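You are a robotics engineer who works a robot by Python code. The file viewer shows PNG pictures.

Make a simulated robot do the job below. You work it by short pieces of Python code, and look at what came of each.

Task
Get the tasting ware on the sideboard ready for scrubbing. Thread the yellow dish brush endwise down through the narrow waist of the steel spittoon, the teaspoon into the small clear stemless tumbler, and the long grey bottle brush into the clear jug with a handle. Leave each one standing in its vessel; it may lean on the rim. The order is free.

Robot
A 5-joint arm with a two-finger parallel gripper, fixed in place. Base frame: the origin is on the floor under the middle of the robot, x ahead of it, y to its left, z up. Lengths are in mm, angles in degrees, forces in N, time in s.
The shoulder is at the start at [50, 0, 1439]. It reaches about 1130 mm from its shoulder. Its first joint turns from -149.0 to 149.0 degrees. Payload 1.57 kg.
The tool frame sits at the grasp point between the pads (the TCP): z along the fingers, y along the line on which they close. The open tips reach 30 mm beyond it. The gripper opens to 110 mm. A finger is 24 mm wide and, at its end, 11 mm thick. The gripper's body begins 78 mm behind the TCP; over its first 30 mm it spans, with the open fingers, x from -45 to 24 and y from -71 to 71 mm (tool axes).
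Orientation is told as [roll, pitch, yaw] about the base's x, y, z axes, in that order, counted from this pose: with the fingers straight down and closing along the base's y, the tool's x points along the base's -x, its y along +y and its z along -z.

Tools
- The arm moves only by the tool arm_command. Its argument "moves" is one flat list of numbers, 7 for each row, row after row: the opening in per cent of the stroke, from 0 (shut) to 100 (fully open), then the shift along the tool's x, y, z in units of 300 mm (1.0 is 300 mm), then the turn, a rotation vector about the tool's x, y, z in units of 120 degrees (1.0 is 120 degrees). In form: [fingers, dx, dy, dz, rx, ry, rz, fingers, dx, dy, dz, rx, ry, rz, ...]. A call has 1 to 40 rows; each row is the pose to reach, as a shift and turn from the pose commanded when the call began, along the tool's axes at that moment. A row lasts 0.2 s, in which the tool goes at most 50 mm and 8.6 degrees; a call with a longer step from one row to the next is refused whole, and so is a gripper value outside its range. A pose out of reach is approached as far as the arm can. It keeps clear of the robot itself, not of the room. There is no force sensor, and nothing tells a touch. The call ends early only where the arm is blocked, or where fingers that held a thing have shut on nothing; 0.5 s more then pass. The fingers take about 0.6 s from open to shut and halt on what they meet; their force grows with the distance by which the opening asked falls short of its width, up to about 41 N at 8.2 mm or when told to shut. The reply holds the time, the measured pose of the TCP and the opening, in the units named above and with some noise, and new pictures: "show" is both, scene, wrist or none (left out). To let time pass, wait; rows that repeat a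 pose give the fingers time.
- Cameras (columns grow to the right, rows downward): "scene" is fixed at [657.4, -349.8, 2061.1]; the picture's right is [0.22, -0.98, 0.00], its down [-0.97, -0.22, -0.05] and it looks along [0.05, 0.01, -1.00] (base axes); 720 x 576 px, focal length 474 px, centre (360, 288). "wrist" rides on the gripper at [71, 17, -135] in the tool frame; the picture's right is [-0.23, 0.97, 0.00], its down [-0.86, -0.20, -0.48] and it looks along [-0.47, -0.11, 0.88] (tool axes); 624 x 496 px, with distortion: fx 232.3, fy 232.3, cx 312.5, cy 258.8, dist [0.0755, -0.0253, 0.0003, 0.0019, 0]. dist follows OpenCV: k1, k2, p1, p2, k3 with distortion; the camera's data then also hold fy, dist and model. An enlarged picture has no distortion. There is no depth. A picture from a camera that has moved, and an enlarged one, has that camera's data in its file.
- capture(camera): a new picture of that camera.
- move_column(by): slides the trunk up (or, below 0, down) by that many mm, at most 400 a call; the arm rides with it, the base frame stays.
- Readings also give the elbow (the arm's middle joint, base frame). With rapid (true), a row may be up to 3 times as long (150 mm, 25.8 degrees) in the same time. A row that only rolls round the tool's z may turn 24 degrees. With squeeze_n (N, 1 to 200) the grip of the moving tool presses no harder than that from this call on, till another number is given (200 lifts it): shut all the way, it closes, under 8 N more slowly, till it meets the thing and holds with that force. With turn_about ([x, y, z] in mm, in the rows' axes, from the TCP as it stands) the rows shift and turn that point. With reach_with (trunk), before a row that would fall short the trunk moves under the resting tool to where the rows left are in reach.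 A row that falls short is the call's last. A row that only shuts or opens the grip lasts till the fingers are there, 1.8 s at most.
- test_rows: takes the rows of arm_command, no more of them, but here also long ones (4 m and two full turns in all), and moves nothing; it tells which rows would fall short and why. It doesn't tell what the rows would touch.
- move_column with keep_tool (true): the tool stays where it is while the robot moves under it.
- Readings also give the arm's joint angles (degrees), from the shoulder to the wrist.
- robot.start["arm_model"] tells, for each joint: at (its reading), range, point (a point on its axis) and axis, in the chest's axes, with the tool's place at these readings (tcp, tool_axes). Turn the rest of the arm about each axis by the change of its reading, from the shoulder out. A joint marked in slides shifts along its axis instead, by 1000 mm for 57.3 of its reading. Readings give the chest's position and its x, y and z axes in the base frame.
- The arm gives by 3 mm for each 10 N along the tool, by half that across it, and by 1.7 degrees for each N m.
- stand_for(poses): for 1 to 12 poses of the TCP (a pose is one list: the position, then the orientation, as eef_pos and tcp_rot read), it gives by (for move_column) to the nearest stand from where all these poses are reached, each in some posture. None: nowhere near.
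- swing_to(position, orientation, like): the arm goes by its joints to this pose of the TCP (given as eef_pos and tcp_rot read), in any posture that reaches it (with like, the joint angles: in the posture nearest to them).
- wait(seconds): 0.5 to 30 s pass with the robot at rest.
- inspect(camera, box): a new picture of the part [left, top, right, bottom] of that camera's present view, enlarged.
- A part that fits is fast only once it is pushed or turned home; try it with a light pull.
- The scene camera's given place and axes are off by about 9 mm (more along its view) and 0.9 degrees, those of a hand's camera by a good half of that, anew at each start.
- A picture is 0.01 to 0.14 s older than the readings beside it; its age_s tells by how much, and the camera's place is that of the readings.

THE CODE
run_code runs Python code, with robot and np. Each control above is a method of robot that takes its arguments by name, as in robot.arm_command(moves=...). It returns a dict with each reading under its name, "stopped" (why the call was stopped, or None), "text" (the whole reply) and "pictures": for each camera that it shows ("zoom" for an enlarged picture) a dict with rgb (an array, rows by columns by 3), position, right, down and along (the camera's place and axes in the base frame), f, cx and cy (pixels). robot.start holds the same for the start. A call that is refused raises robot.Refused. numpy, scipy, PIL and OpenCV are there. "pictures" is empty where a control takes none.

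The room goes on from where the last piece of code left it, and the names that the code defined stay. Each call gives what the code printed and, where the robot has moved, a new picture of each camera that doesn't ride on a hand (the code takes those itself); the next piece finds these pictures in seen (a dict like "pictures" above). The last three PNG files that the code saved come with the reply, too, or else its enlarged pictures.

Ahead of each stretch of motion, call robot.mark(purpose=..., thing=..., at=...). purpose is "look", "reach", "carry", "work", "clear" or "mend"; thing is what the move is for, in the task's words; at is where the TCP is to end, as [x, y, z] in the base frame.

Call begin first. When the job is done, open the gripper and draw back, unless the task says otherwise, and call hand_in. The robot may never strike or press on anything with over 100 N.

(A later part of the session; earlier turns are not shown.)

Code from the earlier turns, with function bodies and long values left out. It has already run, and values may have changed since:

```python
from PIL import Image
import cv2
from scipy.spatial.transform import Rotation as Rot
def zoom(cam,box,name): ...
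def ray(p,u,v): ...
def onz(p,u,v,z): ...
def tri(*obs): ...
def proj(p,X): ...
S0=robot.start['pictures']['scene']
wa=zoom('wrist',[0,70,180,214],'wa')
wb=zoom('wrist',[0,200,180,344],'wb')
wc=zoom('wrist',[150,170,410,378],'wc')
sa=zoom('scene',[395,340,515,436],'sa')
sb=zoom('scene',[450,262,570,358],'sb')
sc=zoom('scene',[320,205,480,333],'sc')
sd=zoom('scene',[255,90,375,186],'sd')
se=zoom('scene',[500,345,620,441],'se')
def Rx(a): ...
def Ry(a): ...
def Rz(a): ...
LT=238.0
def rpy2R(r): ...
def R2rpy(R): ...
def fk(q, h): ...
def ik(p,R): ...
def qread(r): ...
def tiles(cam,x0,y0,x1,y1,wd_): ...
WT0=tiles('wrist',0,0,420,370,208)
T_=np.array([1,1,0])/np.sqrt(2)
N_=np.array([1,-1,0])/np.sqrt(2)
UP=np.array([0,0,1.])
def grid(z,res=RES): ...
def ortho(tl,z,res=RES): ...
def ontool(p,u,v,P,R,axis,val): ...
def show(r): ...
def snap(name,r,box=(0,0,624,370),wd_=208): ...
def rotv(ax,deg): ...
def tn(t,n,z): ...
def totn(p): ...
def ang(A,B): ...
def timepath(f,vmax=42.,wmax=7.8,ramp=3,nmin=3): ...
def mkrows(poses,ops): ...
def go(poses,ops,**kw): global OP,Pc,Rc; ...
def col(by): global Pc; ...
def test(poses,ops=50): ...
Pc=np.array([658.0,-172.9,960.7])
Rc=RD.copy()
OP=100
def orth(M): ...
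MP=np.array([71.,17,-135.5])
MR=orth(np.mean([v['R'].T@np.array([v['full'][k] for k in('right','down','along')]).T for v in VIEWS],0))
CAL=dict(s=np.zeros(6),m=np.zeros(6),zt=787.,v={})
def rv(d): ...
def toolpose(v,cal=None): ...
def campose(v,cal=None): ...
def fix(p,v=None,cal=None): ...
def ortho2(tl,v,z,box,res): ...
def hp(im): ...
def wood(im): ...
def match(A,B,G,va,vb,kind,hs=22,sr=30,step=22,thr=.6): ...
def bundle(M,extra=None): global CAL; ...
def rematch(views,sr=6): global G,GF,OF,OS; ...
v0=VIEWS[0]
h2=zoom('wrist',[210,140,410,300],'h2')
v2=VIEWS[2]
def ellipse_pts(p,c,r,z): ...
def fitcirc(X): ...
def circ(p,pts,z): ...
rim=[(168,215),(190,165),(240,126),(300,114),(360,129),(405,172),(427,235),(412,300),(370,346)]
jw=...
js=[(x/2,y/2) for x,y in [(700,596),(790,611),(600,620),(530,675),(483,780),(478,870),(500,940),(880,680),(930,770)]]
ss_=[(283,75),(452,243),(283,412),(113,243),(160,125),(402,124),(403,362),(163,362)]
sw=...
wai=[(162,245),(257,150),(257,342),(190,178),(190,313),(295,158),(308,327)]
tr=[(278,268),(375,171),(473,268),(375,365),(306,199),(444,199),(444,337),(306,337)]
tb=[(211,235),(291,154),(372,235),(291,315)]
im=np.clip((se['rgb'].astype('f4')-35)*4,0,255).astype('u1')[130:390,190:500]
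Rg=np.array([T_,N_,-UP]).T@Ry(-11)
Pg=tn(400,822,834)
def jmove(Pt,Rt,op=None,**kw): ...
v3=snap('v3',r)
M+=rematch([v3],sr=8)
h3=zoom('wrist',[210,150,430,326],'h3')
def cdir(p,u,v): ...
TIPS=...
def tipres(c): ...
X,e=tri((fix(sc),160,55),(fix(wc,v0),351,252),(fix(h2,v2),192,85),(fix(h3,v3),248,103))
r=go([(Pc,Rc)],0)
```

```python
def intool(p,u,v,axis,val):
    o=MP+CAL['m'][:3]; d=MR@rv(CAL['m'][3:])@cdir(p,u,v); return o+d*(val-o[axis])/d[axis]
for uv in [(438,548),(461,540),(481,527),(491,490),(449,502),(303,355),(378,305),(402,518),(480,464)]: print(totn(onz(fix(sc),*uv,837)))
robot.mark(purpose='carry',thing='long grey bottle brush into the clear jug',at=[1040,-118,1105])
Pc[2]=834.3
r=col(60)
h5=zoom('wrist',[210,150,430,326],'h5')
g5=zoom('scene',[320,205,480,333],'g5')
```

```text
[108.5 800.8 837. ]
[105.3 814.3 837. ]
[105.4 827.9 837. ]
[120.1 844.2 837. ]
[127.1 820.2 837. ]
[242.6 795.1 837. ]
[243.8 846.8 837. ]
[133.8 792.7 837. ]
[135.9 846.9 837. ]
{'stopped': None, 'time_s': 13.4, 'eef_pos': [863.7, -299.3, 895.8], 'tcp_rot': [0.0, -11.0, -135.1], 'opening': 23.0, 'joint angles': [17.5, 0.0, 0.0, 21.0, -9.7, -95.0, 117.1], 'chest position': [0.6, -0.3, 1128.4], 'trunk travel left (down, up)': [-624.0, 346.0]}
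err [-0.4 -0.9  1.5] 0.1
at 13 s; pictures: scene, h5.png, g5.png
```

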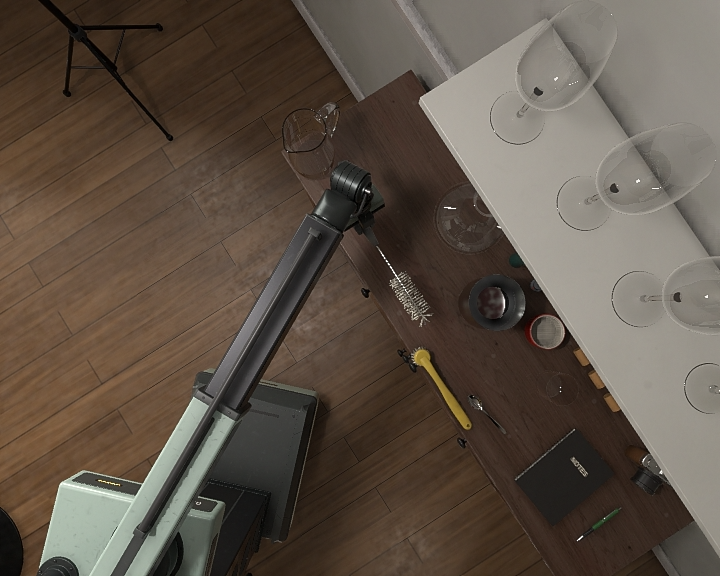

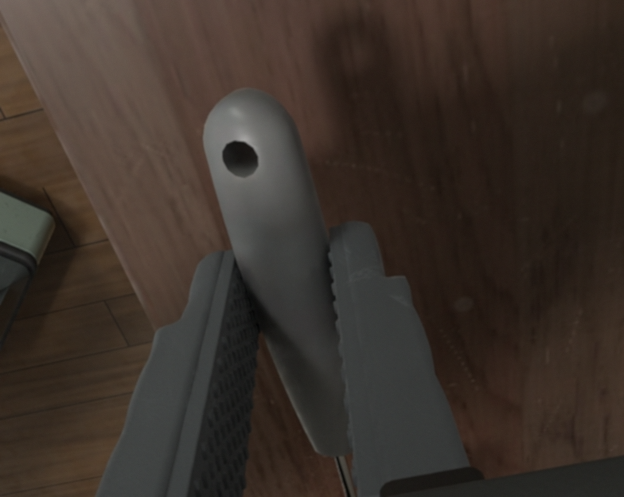

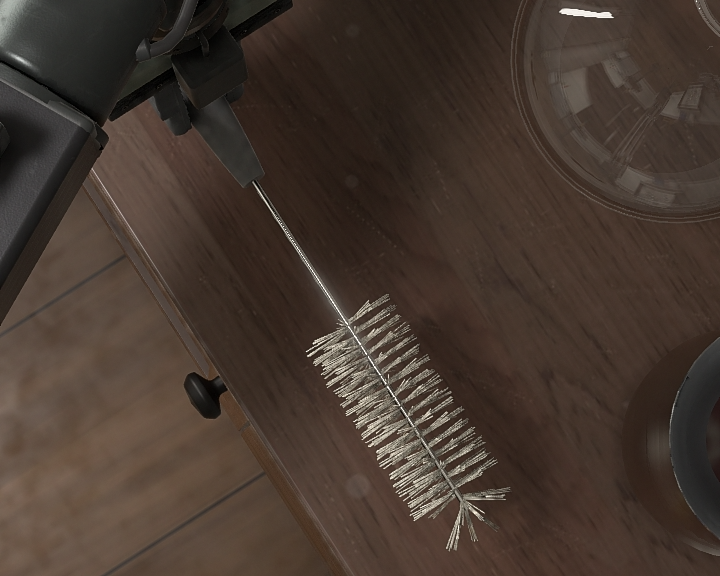

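```python
print(totn(onz(fix(g5),463,501,898)),totn(onz(fix(g5),255,181,877)))
Pm=tn(399.5,822,895)
B_tip=Rc.T@(tn(104,totn(onz(fix(g5),463,501,898))[1],900.3)-Pm); B_jun=Rc.T@(onz(fix(g5),255,181,877.3)-Pm)
B_dir=(B_tip-B_jun)/np.linalg.norm(B_tip-B_jun); print(B_tip,B_jun,B_dir*100)
def upright(phi,lean,d):
    """tool points along azimuth phi (from N toward T); object direction d (tool) points down, top leaning away by lean"""
    f=N_*np.cos(np.radians(phi))+T_*np.sin(np.radians(phi))
    y=np.array([0,1.,0]); y=y-d*(d@y); y/=np.linalg.norm(y); A=np.array([-d,y,np.cross(-d,y)]).T
    B=np.array([UP,np.cross(f,UP),f]).T
    return rotv(np.cross(UP,f),lean)@B@A.T,f
print([circ(fix(WT0[8],v0),jw,z) for z in (804,)],[circ(fix(sd),js,z) for z in (804,)],circ(fix(sd),rim,1005))
r=col(230)
JUG=tn(633,811,0)
Rt,f=upright(65,0,B_dir)
Pt=JUG+1040*UP-Rt@B_tip
q0,h0=ik(Pc,Rc); q1,h1=ik(Pt,Rt); print(q0,q1,h0,h1)
poses,u=timepath(lambda s:fk(q0+(q1-q0)*s,h0),wmax=6.5,ramp=4)
for P,R in poses: print(totn(P),totn(P+R@B_tip),totn(P-LT*R[:,2]))
test(poses,0)
```

```text
[127.9 821.3 898. ] [337.8 821.8 877. ]
[-291.1   -0.7   51.2] [-57.2  -0.2  29.2] [-99.6  -0.2   9.4]
[(array([632.4, 812.1, 804. ]), np.float64(52.4), np.float64(0.59))] [(array([633.3, 811.6, 804. ]), np.float64(51.8), np.float64(0.54))] (array([ 633.2,  811.5, 1005. ]), np.float64(49.4), np.float64(0.25))
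{'stopped': None, 'time_s': 16.4, 'eef_pos': [862.8, -298.1, 1124.6], 'tcp_rot': [0.0, -11.0, -135.1], 'opening': 23.0, 'joint angles': [17.5, 0.0, 0.0, 21.0, -9.7, -95.0, 117.1], 'chest position': [0.4, 0.8, 1360.1], 'trunk travel left (down, up)': [-854.0, 116.0]}
err [-1.3  0.3  0.3] 0.1
[ 17.5 887.2  -9.8 -95.1 117.1] [ 16.5 757.4  81.  -36.8  97.1] 1357.927269660544 1356.919650160797
[ 404.4  821.1 1123.4] [ 108.8  822.1 1122.5] [ 444.9  820.6 1357.9]
[ 416.9  818.6 1121.4] [ 122.   824.3 1102.9] [ 443.4  816.7 1357.9]
[ 436.1  814.7 1120. ] [ 144.2  826.7 1075.2] [ 441.1  810.9 1357.9]
[ 458.9  810.  1120.9] [ 173.7  828.3 1045.4] [ 438.5  803.9 1357.9]
[ 482.   805.2 1124.6] [ 207.1  828.7 1018.7] [ 435.7  796.8 1357.9]
[ 504.6  800.6 1131.3] [243.2 828.1 996.1] [ 432.8  789.5 1357.9]
[ 526.2  796.3 1140.7] [281.3 826.7 978.1] [ 430.   782.2 1357.9]
[ 546.5  792.6 1152.8] [320.8 824.7 964.8] [ 427.1  774.9 1357.9]
[ 565.1  789.4 1167.4] [360.9 822.2 956.2] [ 424.1  767.4 1357.9]
[ 581.5  787.1 1184.2] [401.  819.6 952.5] [ 421.1  759.9 1357.9]
[ 595.5  785.6 1202.8] [440.1 817.1 953.3] [ 418.   752.4 1357.9]
[ 606.7  785.2 1222.8] [477.7 814.7 958.5] [ 414.9  744.7 1357.9]
[ 614.9  785.7 1243.8] [513.1 812.8 967.6] [ 411.8  737.  1357.9]
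[ 619.9  787.4 1265.1] [545.7 811.4 980. ] [ 408.6  729.2 1357.9]
[ 621.6  790.1 1286.2] [575.  810.6 995.1] [ 405.3  721.3 1357.9]
[ 620.2  793.6 1306.3] [ 600.2  810.4 1011.9] [ 402.1  713.6 1357.9]
[ 616.6  797.3 1322.2] [ 618.6  810.6 1027. ] [ 399.3  706.9 1357.9]
[ 613.   800.1 1332.2] [ 629.5  810.9 1037.4] [ 397.5  702.5 1357.9]
[ 611.5  801.1 1335.6] [ 633.  811. 1041.] [ 396.8  700.9 1357.9]
19 every row is in reach
at 16 s; pictures: scene
```

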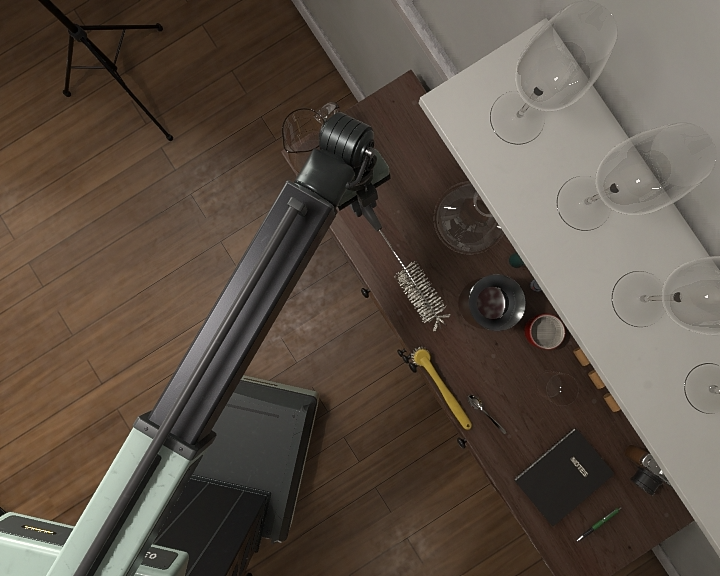

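```python
def carrypath(Pt,Rt,of,xf):
    q0,h0=ik(Pc,Rc); q1,h1=ik(Pt,Rt); Ps=Pc.copy()
    def f(s):
        P,R=fk(q0+(q1-q0)*of(s),h0); P[:2]=(Ps+(Pt-Ps)*xf(s))[:2]; return P,R
    return f
of=lambda s:np.sin(np.pi/2*min(1,s/.85)); xf=lambda s:s**1.2
poses,u=timepath(carrypath(Pt,Rt,of,xf),vmax=30,wmax=7,ramp=3)
for P,R in poses: print(totn(P),totn(P+R@B_tip),totn(P-LT*R[:,2]),ik(P,R)[0])
test(poses,0)
```

```text
[ 400.7  821.9 1123. ] [ 105.2  823.7 1119.4] [ 439.   821.2 1357.9] [ 17.8 883.6  -8.3 -94.1 116.4]
[ 403.5  821.7 1120.7] [ 109.4  829.7 1092.5] [ 422.1  819.1 1357.9] [ 18.7 874.1  -4.3 -91.4 114.6]
[ 408.1  821.2 1120.1] [ 119.5  836.7 1058.7] [ 399.4  816.2 1357.9] [ 20.  861.6   1.4 -88.  112. ]
[ 413.6  820.7 1123. ] [ 134.6  842.5 1027.8] [ 376.5  813.1 1357.9] [ 21.3 849.3   7.5 -84.7 109.4]
[ 419.5  820.1 1129.2] [ 154.2  846.7 1001.7] [ 354.4  809.7 1357.9] [ 22.6 837.6  13.8 -81.7 106.8]
[ 426.   819.4 1138.9] [178.1 849.4 980.8] [ 333.8  805.9 1357.9] [ 23.8 826.4  20.3 -78.9 104.3]
[ 433.   818.7 1151.8] [205.7 850.7 965.6] [ 315.2  801.3 1357.9] [ 24.9 815.6  26.9 -76.2 102.1]
[ 440.5  818.  1167.7] [236.8 850.8 956.1] [ 299.2  795.9 1357.9] [ 25.9 805.1  33.6 -73.6 100.2]
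[ 448.7  817.2 1186.2] [270.9 849.6 952.4] [ 286.3  789.4 1357.9] [ 26.6 794.8  40.2 -71.   98.7]
[ 457.7  816.3 1206.8] [307.7 847.4 954.1] [ 277.1  781.7 1357.9] [ 27.  784.6  46.8 -68.1  97.5]
[ 467.6  815.3 1229. ] [346.7 844.2 960.8] [ 272.2  772.5 1357.9] [ 27.2 774.4  53.3 -65.   96.6]
[ 478.8  814.2 1252.1] [387.8 840.2 972.1] [ 272.1  761.9 1357.9] [ 26.9 764.3  59.6 -61.4  96.1]
[ 491.7  812.9 1275.4] [430.8 835.4 987. ] [ 277.6  749.8 1357.9] [ 26.3 754.5  65.7 -57.3  95.9]
[ 507.5  811.4 1298.2] [ 476.5  829.7 1004.8] [ 289.7  736.1 1357.9] [ 25.  745.6  71.5 -52.4  95.9]
[ 528.2  809.3 1319. ] [ 525.7  823.3 1023.8] [ 310.6  721.1 1357.9] [ 23.1 739.   77.  -46.8  96.1]
[ 554.4  806.7 1332.8] [ 571.6  817.4 1037.9] [ 339.   708.7 1357.9] [ 20.7 738.8  80.8 -41.6  96.2]
[ 582.8  803.9 1335.6] [ 604.3  813.8 1041. ] [ 368.1  703.7 1357.9] [ 18.5 746.7  81.4 -38.8  96.6]
[ 603.8  801.8 1335.6] [ 625.3  811.8 1041. ] [ 389.1  701.6 1357.9] [ 17.  754.5  81.1 -37.4  97. ]
[ 611.5  801.1 1335.6] [ 633.  811. 1041.] [ 396.8  700.9 1357.9] [ 16.5 757.4  81.  -36.8  97.1]
19 every row is in reach
at 16 s; pictures: scene
```

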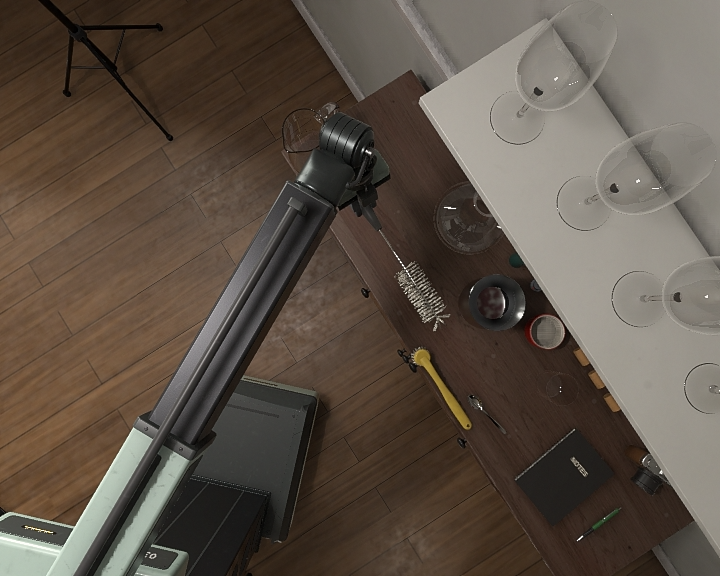

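```python
poses,u=timepath(carrypath(Pt,Rt,of,xf),vmax=26,wmax=6.5,ramp=4)
r=go(poses,0)
v4=snap('v4',r)
h6=zoom('wrist',[210,150,430,326],'h6')
g6=zoom('scene',[200,0,440,192],'g6')
```

```text
{'stopped': None, 'time_s': 21.2, 'eef_pos': [997.2, -135.5, 1336.1], 'tcp_rot': [2.6, 84.6, -157.4], 'opening': 23.0, 'joint angles': [16.6, 0.0, 0.0, 13.5, 80.8, -36.9, 97.1], 'chest position': [0.3, 0.8, 1360.3], 'trunk travel left (down, up)': [-854.0, 116.0]}
err [-1.7 -1.5  0.5] 0.12
at 21 s; pictures: scene, v4.png, h6.png, g6.png
```

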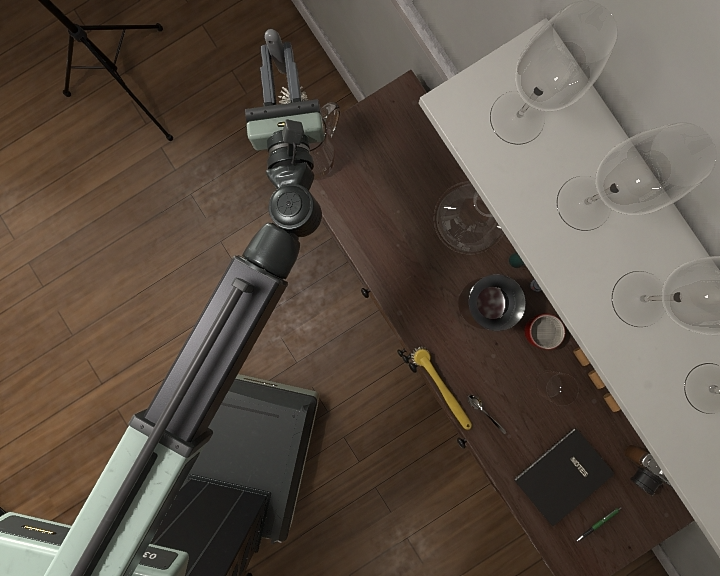

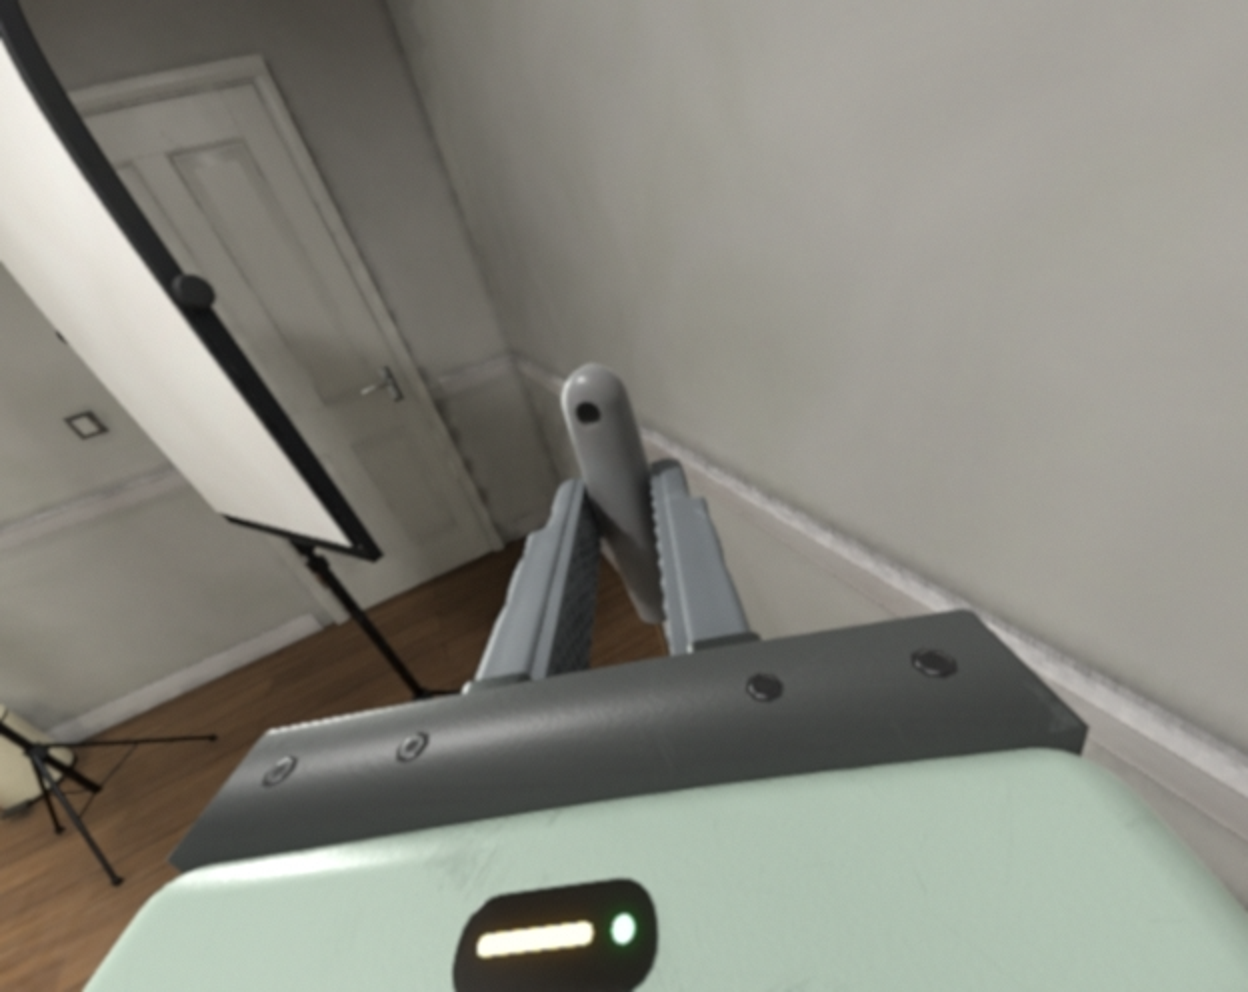

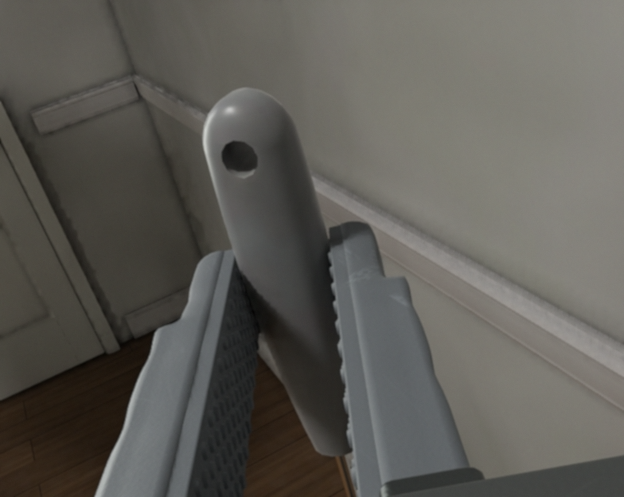

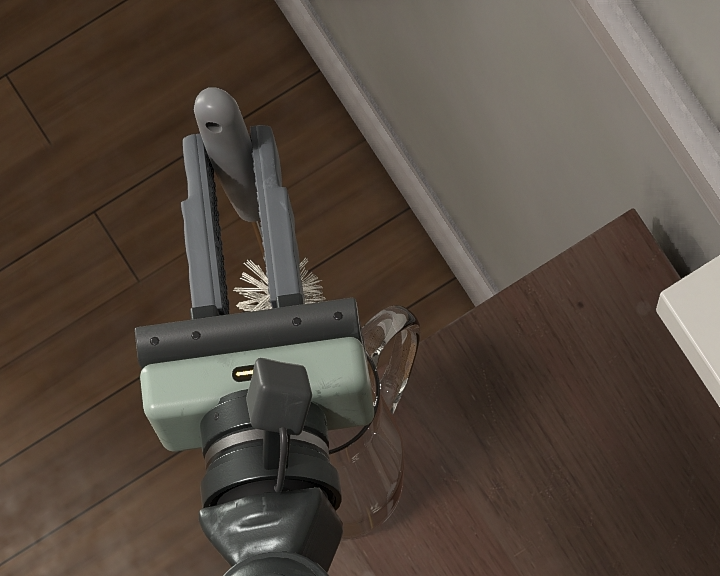

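```python
def overlay(p,items,name,sc=2,gain=1.4):
    im=cv2.resize(np.clip(p['rgb']*gain,0,255).astype('u1'),None,fx=sc,fy=sc,interpolation=cv2.INTER_CUBIC)
    for X,c in items:
        for u_,v_ in proj(p,X): cv2.circle(im,(int(u_*sc),int(v_*sc)),1 if np.ndim(X)>1 else 4,c,-1)
    Image.fromarray(im).save(name+'.png')
def ring(c,r,ax=UP,n=60):
    a=np.linspace(0,2*np.pi,n)[:,None]; e=np.cross(ax,[1,.3,.1]); e/=np.linalg.norm(e); return c+r*(np.cos(a)*e+np.sin(a)*np.cross(ax,e))
g7=zoom('scene',[220,20,400,164],'g7')
d=Rc@B_dir; tip=Pc+Rc@B_tip
overlay(fix(g7),[(ring(tip-140*d,27),(0,255,0)),(ring(JUG+1005*UP,49.4),(255,0,0)),(tip-np.linspace(0,347,60)[:,None]*d,(255,255,0))],'a')
overlay(fix(sd),[(ring(JUG+z*UP,rr),c) for z,rr,c in [(860,60,(0,255,0)),(900,56,(255,255,0)),(940,50,(0,255,255)),(975,47,(255,0,0))]],'b',gain=2)
```

```text
at 21 s; pictures: g7.png, a.png, b.png
```

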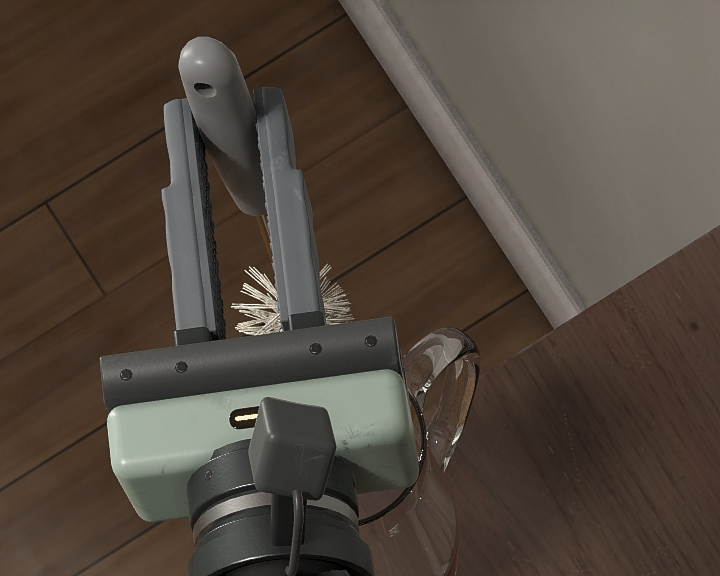

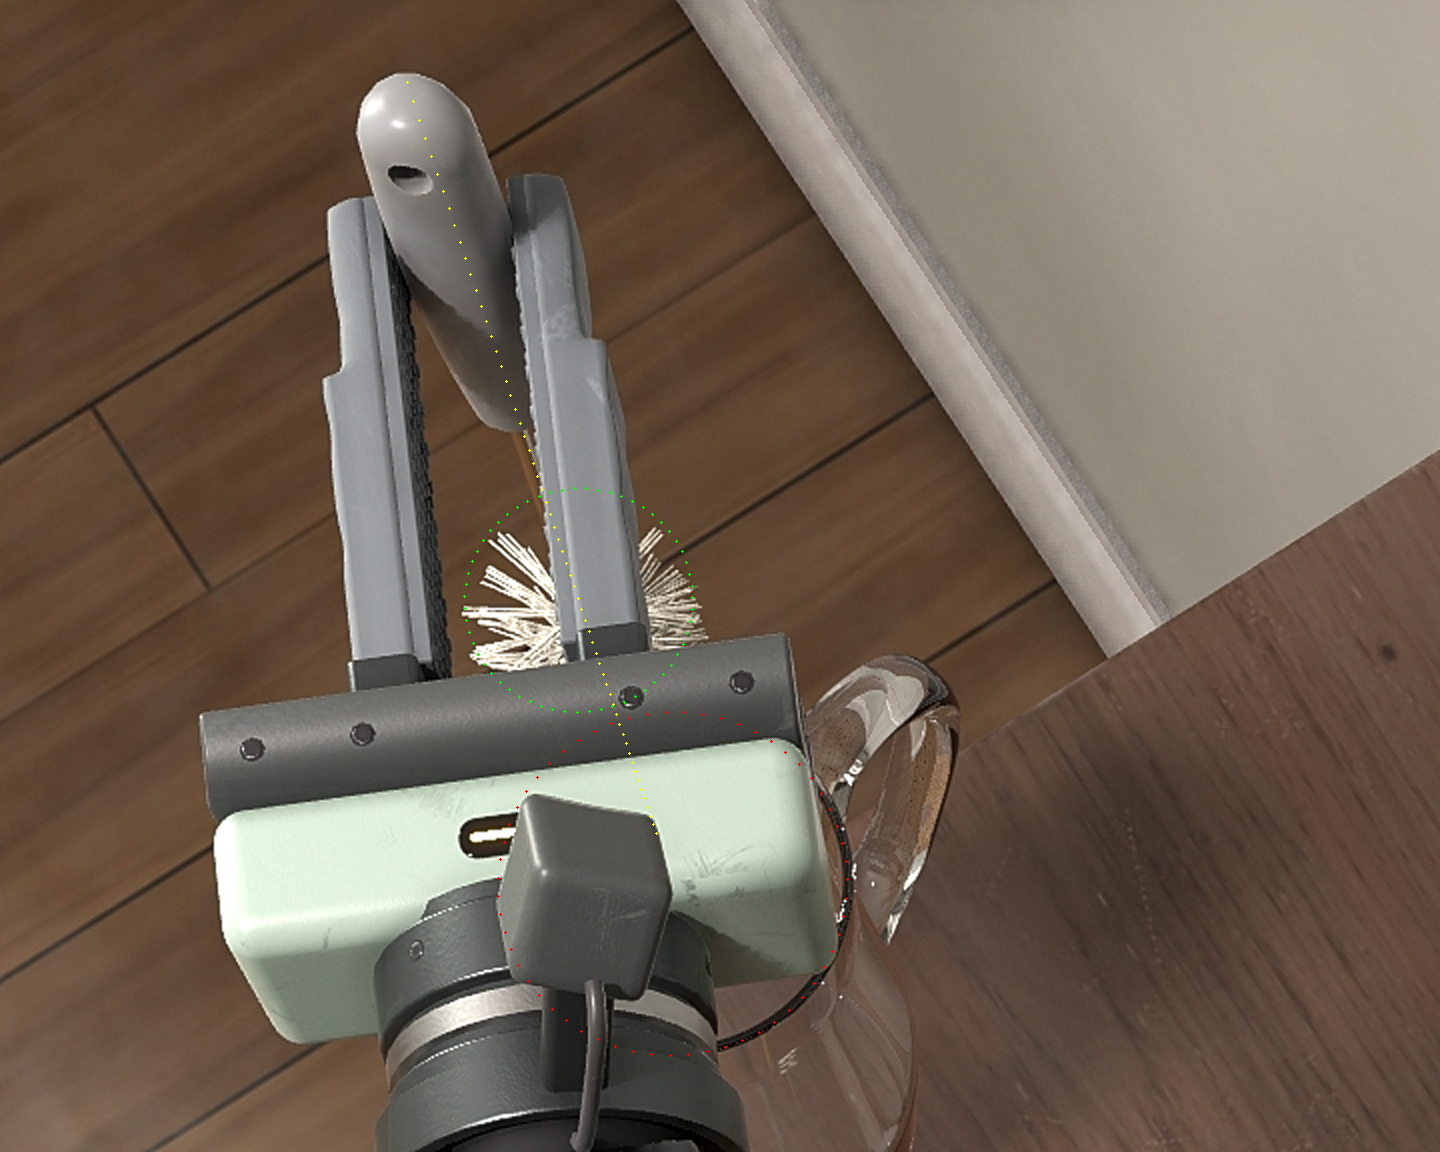

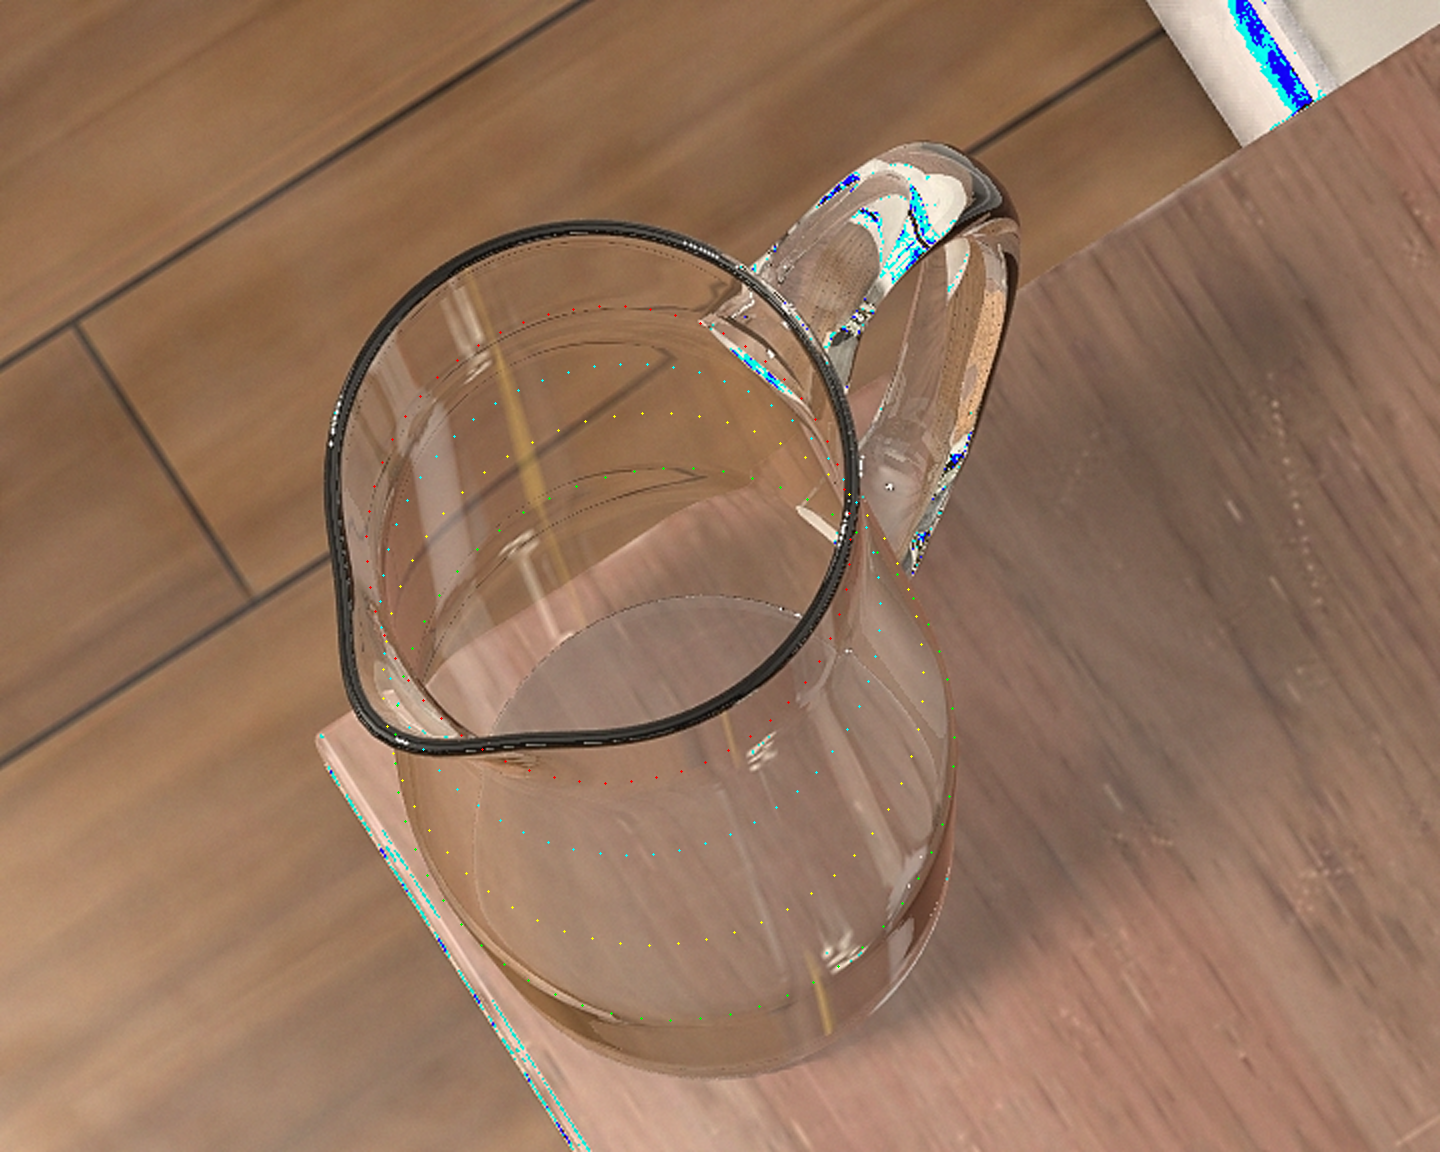

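```python
Rt,f=upright(65,11,B_dir)
Pt=JUG-14*f+811*UP-Rt@B_tip
q1,h1=ik(Pt,Rt); q0,h0=ik(Pc,Rc); print(h0,h1,Pt)
robot.mark(purpose='carry',thing='long grey bottle brush into the clear jug',at=Pt.round().tolist())
r=col(h1-h0)
def leanpath(Rt,tipT,tipv):
    Rs=Rc.copy(); t0=Pc+Rc@tipv; h=ik(Pc,Rc)[1]; w=Rot.from_matrix(Rt@Rs.T).as_rotvec()
    def f_(s):
        R=Rot.from_rotvec(w*s).as_matrix()@Rs; P=t0+(tipT-t0)*s-R@tipv; P[2]=h+LT*R[2,2]; return P,R
    return f_
poses,u=timepath(leanpath(Rt,JUG-14*f,B_tip),vmax=14,wmax=3,ramp=3)
h7=zoom('wrist',[210,150,430,326],'h7')
dd=np.abs(h7['rgb'][135:185,215:265].astype(int)-h6['rgb'][135:185,215:265]).mean(); print(dd)
if not r['stopped']:
    r=go(poses,0)
print(totn(np.array(r['eef_pos'])+rpy2R(r['tcp_rot'])@B_tip))
h8=zoom('wrist',[210,150,430,326],'h8')
g8=zoom('scene',[220,20,400,164],'g8')
```

```text
1357.927269660544 1171.823532487517 [1038.9 -119.4 1104.7]
{'stopped': None, 'time_s': 23.9, 'eef_pos': [999.0, -135.3, 1150.3], 'tcp_rot': [2.6, 84.6, -157.3], 'opening': 23.0, 'joint angles': [16.6, 0.0, 0.0, 13.6, 80.9, -37.0, 97.0], 'chest position': [-0.1, 0.9, 1172.5], 'trunk travel left (down, up)': [-668.0, 302.0]}
err [ 0.1 -1.3  0.8] 0.16
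4.400533333333334
{'stopped': None, 'time_s': 25.6, 'eef_pos': [1037.6, -121.0, 1106.5], 'tcp_rot': [0.0, 73.6, -159.5], 'opening': 23.0, 'joint angles': [14.5, 0.0, 0.0, 15.9, 62.6, -38.0, 112.1], 'chest position': [-0.1, 0.9, 1172.5], 'trunk travel left (down, up)': [-668.0, 302.0]}
err [-1.3 -1.6  1.8] 0.49
[618.3 804.9 812.8]
at 26 s; pictures: scene, h7.png, h8.png, g8.png
```

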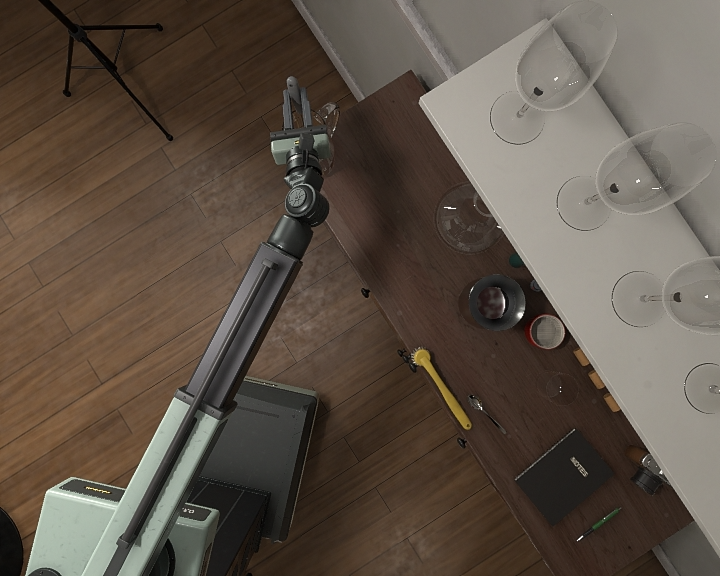

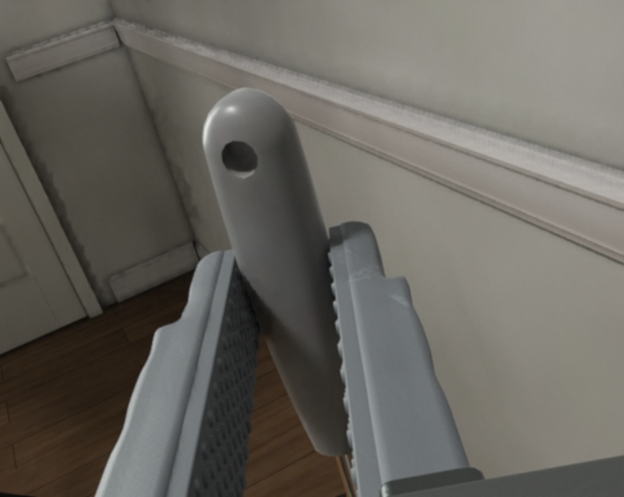

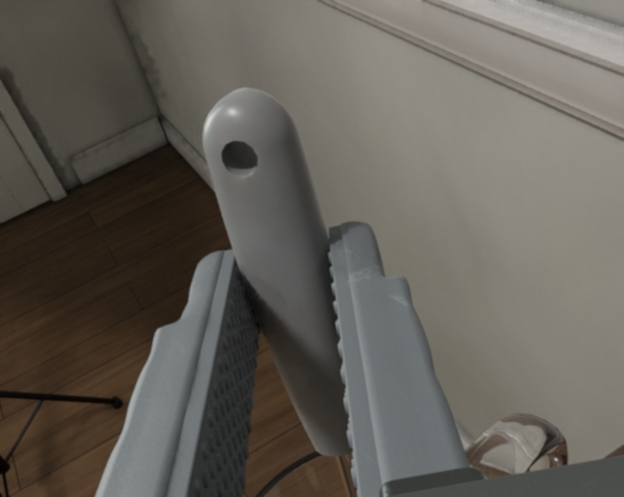

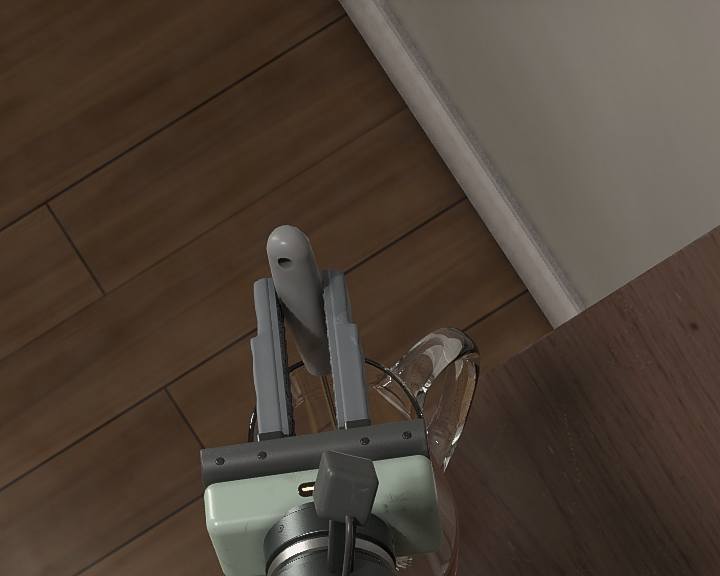

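```python
robot.mark(purpose='clear',thing='long grey bottle brush',at=Pc.round().tolist())
r=go([(Pc,Rc)],55)
h9=zoom('wrist',[190,150,450,358],'h9')
g9=zoom('scene',[220,20,400,164],'g9')
o,G_=ortho2([sa,se],None,806,(80,-280,880,730),.25)
o2,_=ortho2([wa],v0,806,(80,-280,880,730),.25)
o=np.clip(np.vstack([o,o2])*1.6,0,255).astype('u1')
for t_ in range(-260,80,20):
    x=int((80-t_)*4); cv2.line(o,(x,0),(x,8),(255,255,255)); cv2.putText(o,str(t_),(x-15,22),0,.4,(255,255,255))
for n_ in range(740,880,20):
    y=int((880-n_)*4); cv2.line(o,(0,y),(8,y),(255,255,255)); cv2.putText(o,str(n_),(10,y+4),0,.4,(255,255,255))
Image.fromarray(o).save('o.png')
```

```text
{'stopped': None, 'time_s': 26.4, 'eef_pos': [1037.7, -120.9, 1106.3], 'tcp_rot': [0.0, 73.6, -159.5], 'opening': 60.0, 'joint angles': [14.5, 0.0, 0.0, 15.9, 62.5, -38.0, 112.2], 'chest position': [-0.2, 0.9, 1172.5], 'trunk travel left (down, up)': [-668.0, 302.0]}
err [-1.2 -1.5  1.6] 0.49
at 26 s; pictures: scene, h9.png, g9.png, o.png
```

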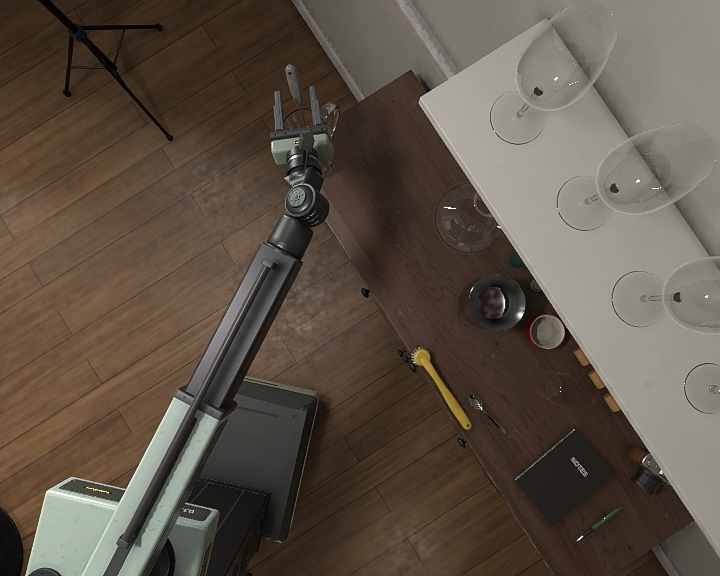

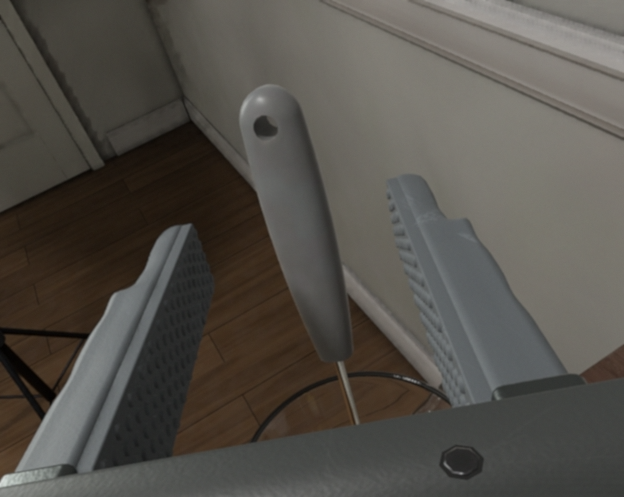

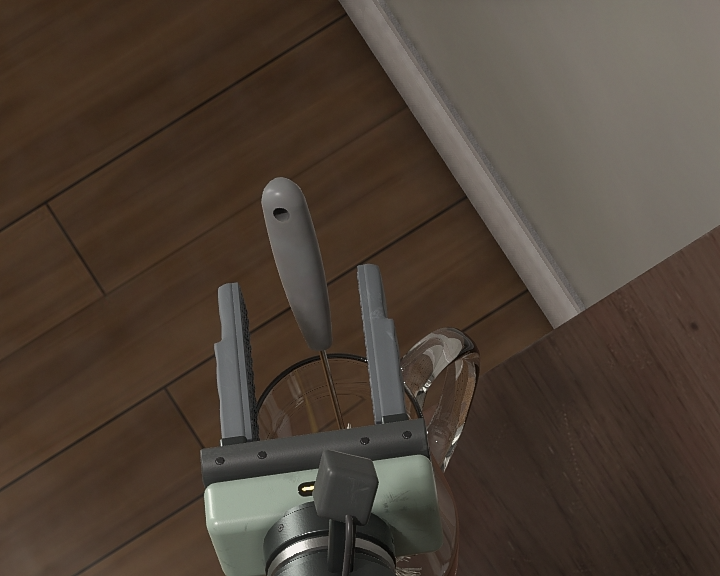

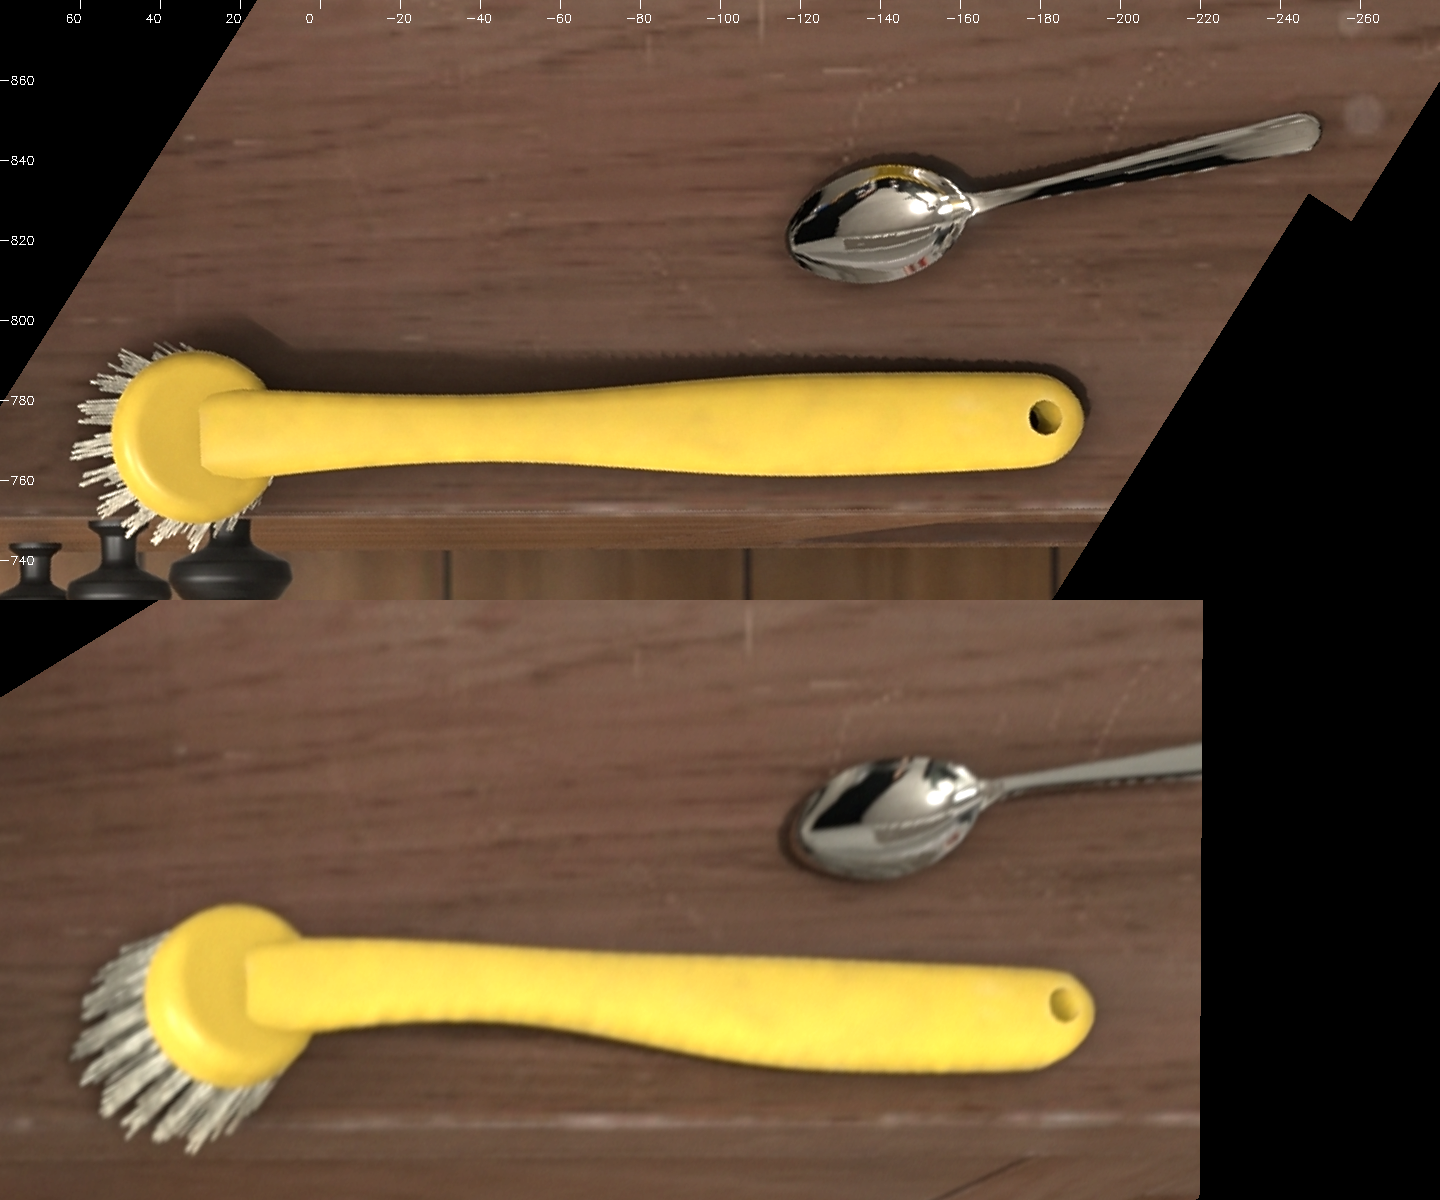

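```python
Stip=tn(-117,819.5,806); Send=tn(-251.5,848.5,803); su=Stip-Send; su[2]=0; su/=np.linalg.norm(su)
Rs_=np.array([su,np.cross(-UP,su),-UP]).T; Ps_=Stip-107*su; Ps_[2]=830.5
q0,h0=ik(Pc,Rc); q1,h1=ik(Ps_,Rs_); print(q0,q1,h0,h1)
def f_(s):
    P,R=fk(q0+(q1-q0)*s,h0); P[:2]=(Pc+(Ps_-Pc)*s-N_*50*np.sin(np.pi*s))[:2]; return P,R
poses,u=timepath(f_,vmax=46,wmax=7.5,ramp=4)
for P,R in poses: print(totn(P),totn(P+30*R[:,2]),totn(P+R@[-60,0,-110]),ik(P,R)[0])
test(poses,30)
```

```text
[ 14.3 799.2  62.4 -37.6 112.3] [ 62.7 846.7   0.  -90.   60.2] 1171.823532487517 1068.5
[ 641.8  817.8 1102.6] [ 667.8  830.  1093.9] [ 530.3  766.6 1077.2] [ 14.7 794.1  61.8 -38.  111.9]
[ 618.1  814.2 1096.5] [ 643.7  826.4 1087. ] [ 505.2  764.3 1074.5] [ 15.9 779.9  60.  -39.4 110.5]
[ 582.5  808.8 1087.1] [ 607.7  821.2 1076.4] [ 468.   760.8 1070.6] [ 17.8 759.7  57.4 -41.4 108.5]
[ 540.7  802.8 1075.8] [ 565.1  815.2 1063.7] [ 424.6  756.7 1066.3] [ 20.  737.5  54.4 -43.9 106.1]
[ 498.   797.  1064.1] [ 521.6  809.6 1050.5] [ 380.8  752.7 1062.3] [ 22.4 717.1  51.4 -46.5 103.5]
[ 455.2  791.9 1052.2] [ 477.9  804.5 1037.2] [ 337.6  749.2 1058.6] [ 24.9 699.1  48.4 -49.1 100.9]
[ 412.4  787.6 1040.4] [ 434.   800.2 1023.8] [ 295.   746.4 1055.2] [ 27.5 683.9  45.4 -51.9  98.1]
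[ 369.5  784.1 1028.7] [ 389.9  796.7 1010.6] [ 252.9  744.5 1052.1] [ 30.1 671.7  42.5 -54.6  95.3]
[ 326.4  781.6 1017.2] [345.5 794.1 997.7] [ 211.4  743.6 1049.4] [ 32.9 662.7  39.6 -57.4  92.4]
[ 283.2  780.3 1006. ] [300.9 792.5 985.1] [ 170.5  744.  1047.1] [ 35.6 657.2  36.6 -60.2  89.5]
[239.8 780.1 995.3] [256.1 791.9 973. ] [ 130.1  745.8 1045.1] [ 38.4 655.3  33.6 -63.   86.5]
[196.4 781.1 985.1] [211.1 792.5 961.6] [  90.2  749.  1043.4] [ 41.1 657.1  30.6 -65.7  83.6]
[152.8 783.4 975.6] [165.9 794.2 950.9] [  50.8  753.9 1042.1] [ 43.8 662.6  27.5 -68.4  80.7]
[109.2 786.9 966.9] [120.6 797.  941.1] [  11.8  760.5 1041.1] [ 46.5 671.9  24.4 -71.   77.9]
[ 65.5 791.5 959. ] [ 75.3 800.7 932.2] [ -27.   768.6 1040.5] [ 49.  684.8  21.2 -73.5  75.2]
[ 21.7 797.2 952.1] [ 29.9 805.4 924.4] [ -65.4  778.3 1040.1] [ 51.4 701.3  18.  -76.   72.5]
[-22.  803.9 946.2] [-15.5 810.9 917.8] [-103.8  789.5 1040.1] [ 53.7 721.   14.7 -78.5  70.1]
[-65.8 811.3 941.4] [-60.9 817.  912.4] [-142.1  802.1 1040.4] [ 55.8 743.9  11.5 -81.   67.7]
[-109.5  819.5  937.8] [-106.1  823.7  908.3] [-180.5  815.8 1041. ] [ 57.9 769.6   8.2 -83.5  65.4]
[-152.4  827.9  935.3] [-150.4  830.6  905.5] [-218.4  830.2 1041.8] [ 59.8 797.3   5.  -85.9  63.4]
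[-188.8  835.3  934.2] [-187.9  836.6  904.2] [-250.8  842.9 1042.8] [ 61.3 822.6   2.4 -88.   61.7]
[-213.1  840.3  933.8] [-212.8  840.6  903.8] [-272.6  851.6 1043.5] [ 62.3 840.3   0.6 -89.5  60.6]
[-221.6  842.1  933.8] [-221.6  842.1  903.8] [-280.2  854.7 1043.8] [ 62.7 846.7   0.  -90.   60.2]
23 would fall short: row 14, 16, 17, 18, 19, 21 (row 14: the arm can't take that pose from this posture; short by 11.0 mm and 1.0 degrees; another posture of the arm reaches the last pose; with reach_with the robot looks for a place from which the rows are in reach)
at 26 s; pictures: scene
```

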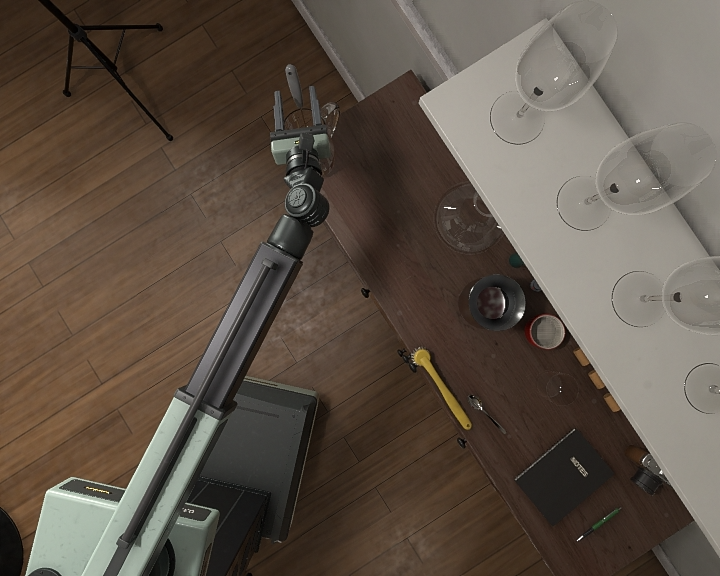

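```python
Rold=Rc.copy();Pold=Pc.copy()
def rebase(r):
    global Pc,Rc
    Pc=np.array(r['eef_pos'],float); Rc=rpy2R(r['tcp_rot'])
rebase(r)
print(totn(np.degrees(Rot.from_matrix(Rc@Rold.T).as_rotvec()))*10, ik(Pc,Rc),qread(r),ang(fk(qread(r),0)[1],Rc))
q0,h0=ik(Pc,Rc)
poses,u=timepath(f_,vmax=46,wmax=7.5,ramp=4)
test(poses,30)
Rm=Rc.copy()
for a in (-1,-.75,-.5,-.25,.25,.5,.75,1):
    Rc=rotv(N_,a)@Rm; print(a,end=' '); test(poses,30)
Rc=Rm
```

```text
[1.2 0.4 4.8] (array([ 14.5, 799.6,  62.9, -38.2, 111.9]), np.float64(1173.4972667286045)) [ 14.5 797.5  62.5 -38.  112.2] 0.29154024966084624
23 would fall short: row 14, 16, 17, 18, 19, 21, 22, 23 (row 14: the arm can't take that pose from this posture; short by 11.0 mm and 1.0 degrees; another posture of the arm reaches the last pose; with reach_with the robot looks for a place from which the rows are in reach)
-1 23 would fall short: row 3, 4, 5, 6, 7, 8, 9, 10, 11, 12, 13, 14, 15, 16, 17, 18, 19, 20, 21, 22, 23 (row 3: the arm can't take that pose from this posture; short by 39.0 mm and 4.0 degrees; no clear posture reaches the last pose from here; with reach_with the robot looks for a place from which the rows are in reach)
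-0.75 23 would fall short: row 4, 5, 6, 7, 8, 9, 10, 11, 12, 13, 14, 15, 16, 17, 18, 19, 20, 21, 22, 23 (row 4: the arm can't take that pose from this posture; short by 32.0 mm and 3.0 degrees; no clear posture reaches the last pose from here; with reach_with the robot looks for a place from which the rows are in reach)
-0.5 23 would fall short: row 5, 6, 7, 8, 9, 10, 11, 12, 13, 15, 19, 20, 21, 22, 23 (row 5: the arm can't take that pose from this posture; short by 23.0 mm and 2.0 degrees; no clear posture reaches the last pose from here; with reach_with the robot looks for a place from which the rows are in reach)
-0.25 23 every row is in reach
0.25 23 would fall short: row 13, 14, 15, 16, 17, 18, 19, 20, 21, 22, 23 (row 13: the arm can't take that pose from this posture; short by 44.0 mm and 5.0 degrees; no clear posture reaches the last pose from here; with reach_with the robot looks for a place from which the rows are in reach)
0.5 23 would fall short: row 8, 10, 11, 12, 13, 14, 15, 16, 17, 18, 19, 20, 21, 22, 23 (row 8: the arm can't take that pose from this posture; short by 11.0 mm and 1.0 degrees; no clear posture reaches the last pose from here; it does with the tool turned by [3.0, -15.0, 0.0] degrees about the base axes; with reach_with the robot looks for a place from which the rows are in reach)
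0.75 23 would fall short: row 4, 7, 8, 9, 10, 11, 12, 13, 14, 15, 16, 17, 18, 19, 20, 21, 22, 23 (row 4: the arm can't take that pose from this posture; short by 10.0 mm and 1.0 degrees; no clear posture reaches the last pose from here; with reach_with the robot looks for a place from which the rows are in reach)
1 23 would fall short: row 1, 2, 3, 4, 5, 6, 7, 8, 9, 10, 11, 12, 13, 14, 15, 16, 17, 18, 19, 20, 21, 22, 23 (row 1: the arm can't take that pose from this posture; short by 4.0 mm and 1.0 degrees; no clear posture reaches the last pose from here; with reach_with the robot looks for a place from which the rows are in reach)
at 26 s; pictures: scene
```

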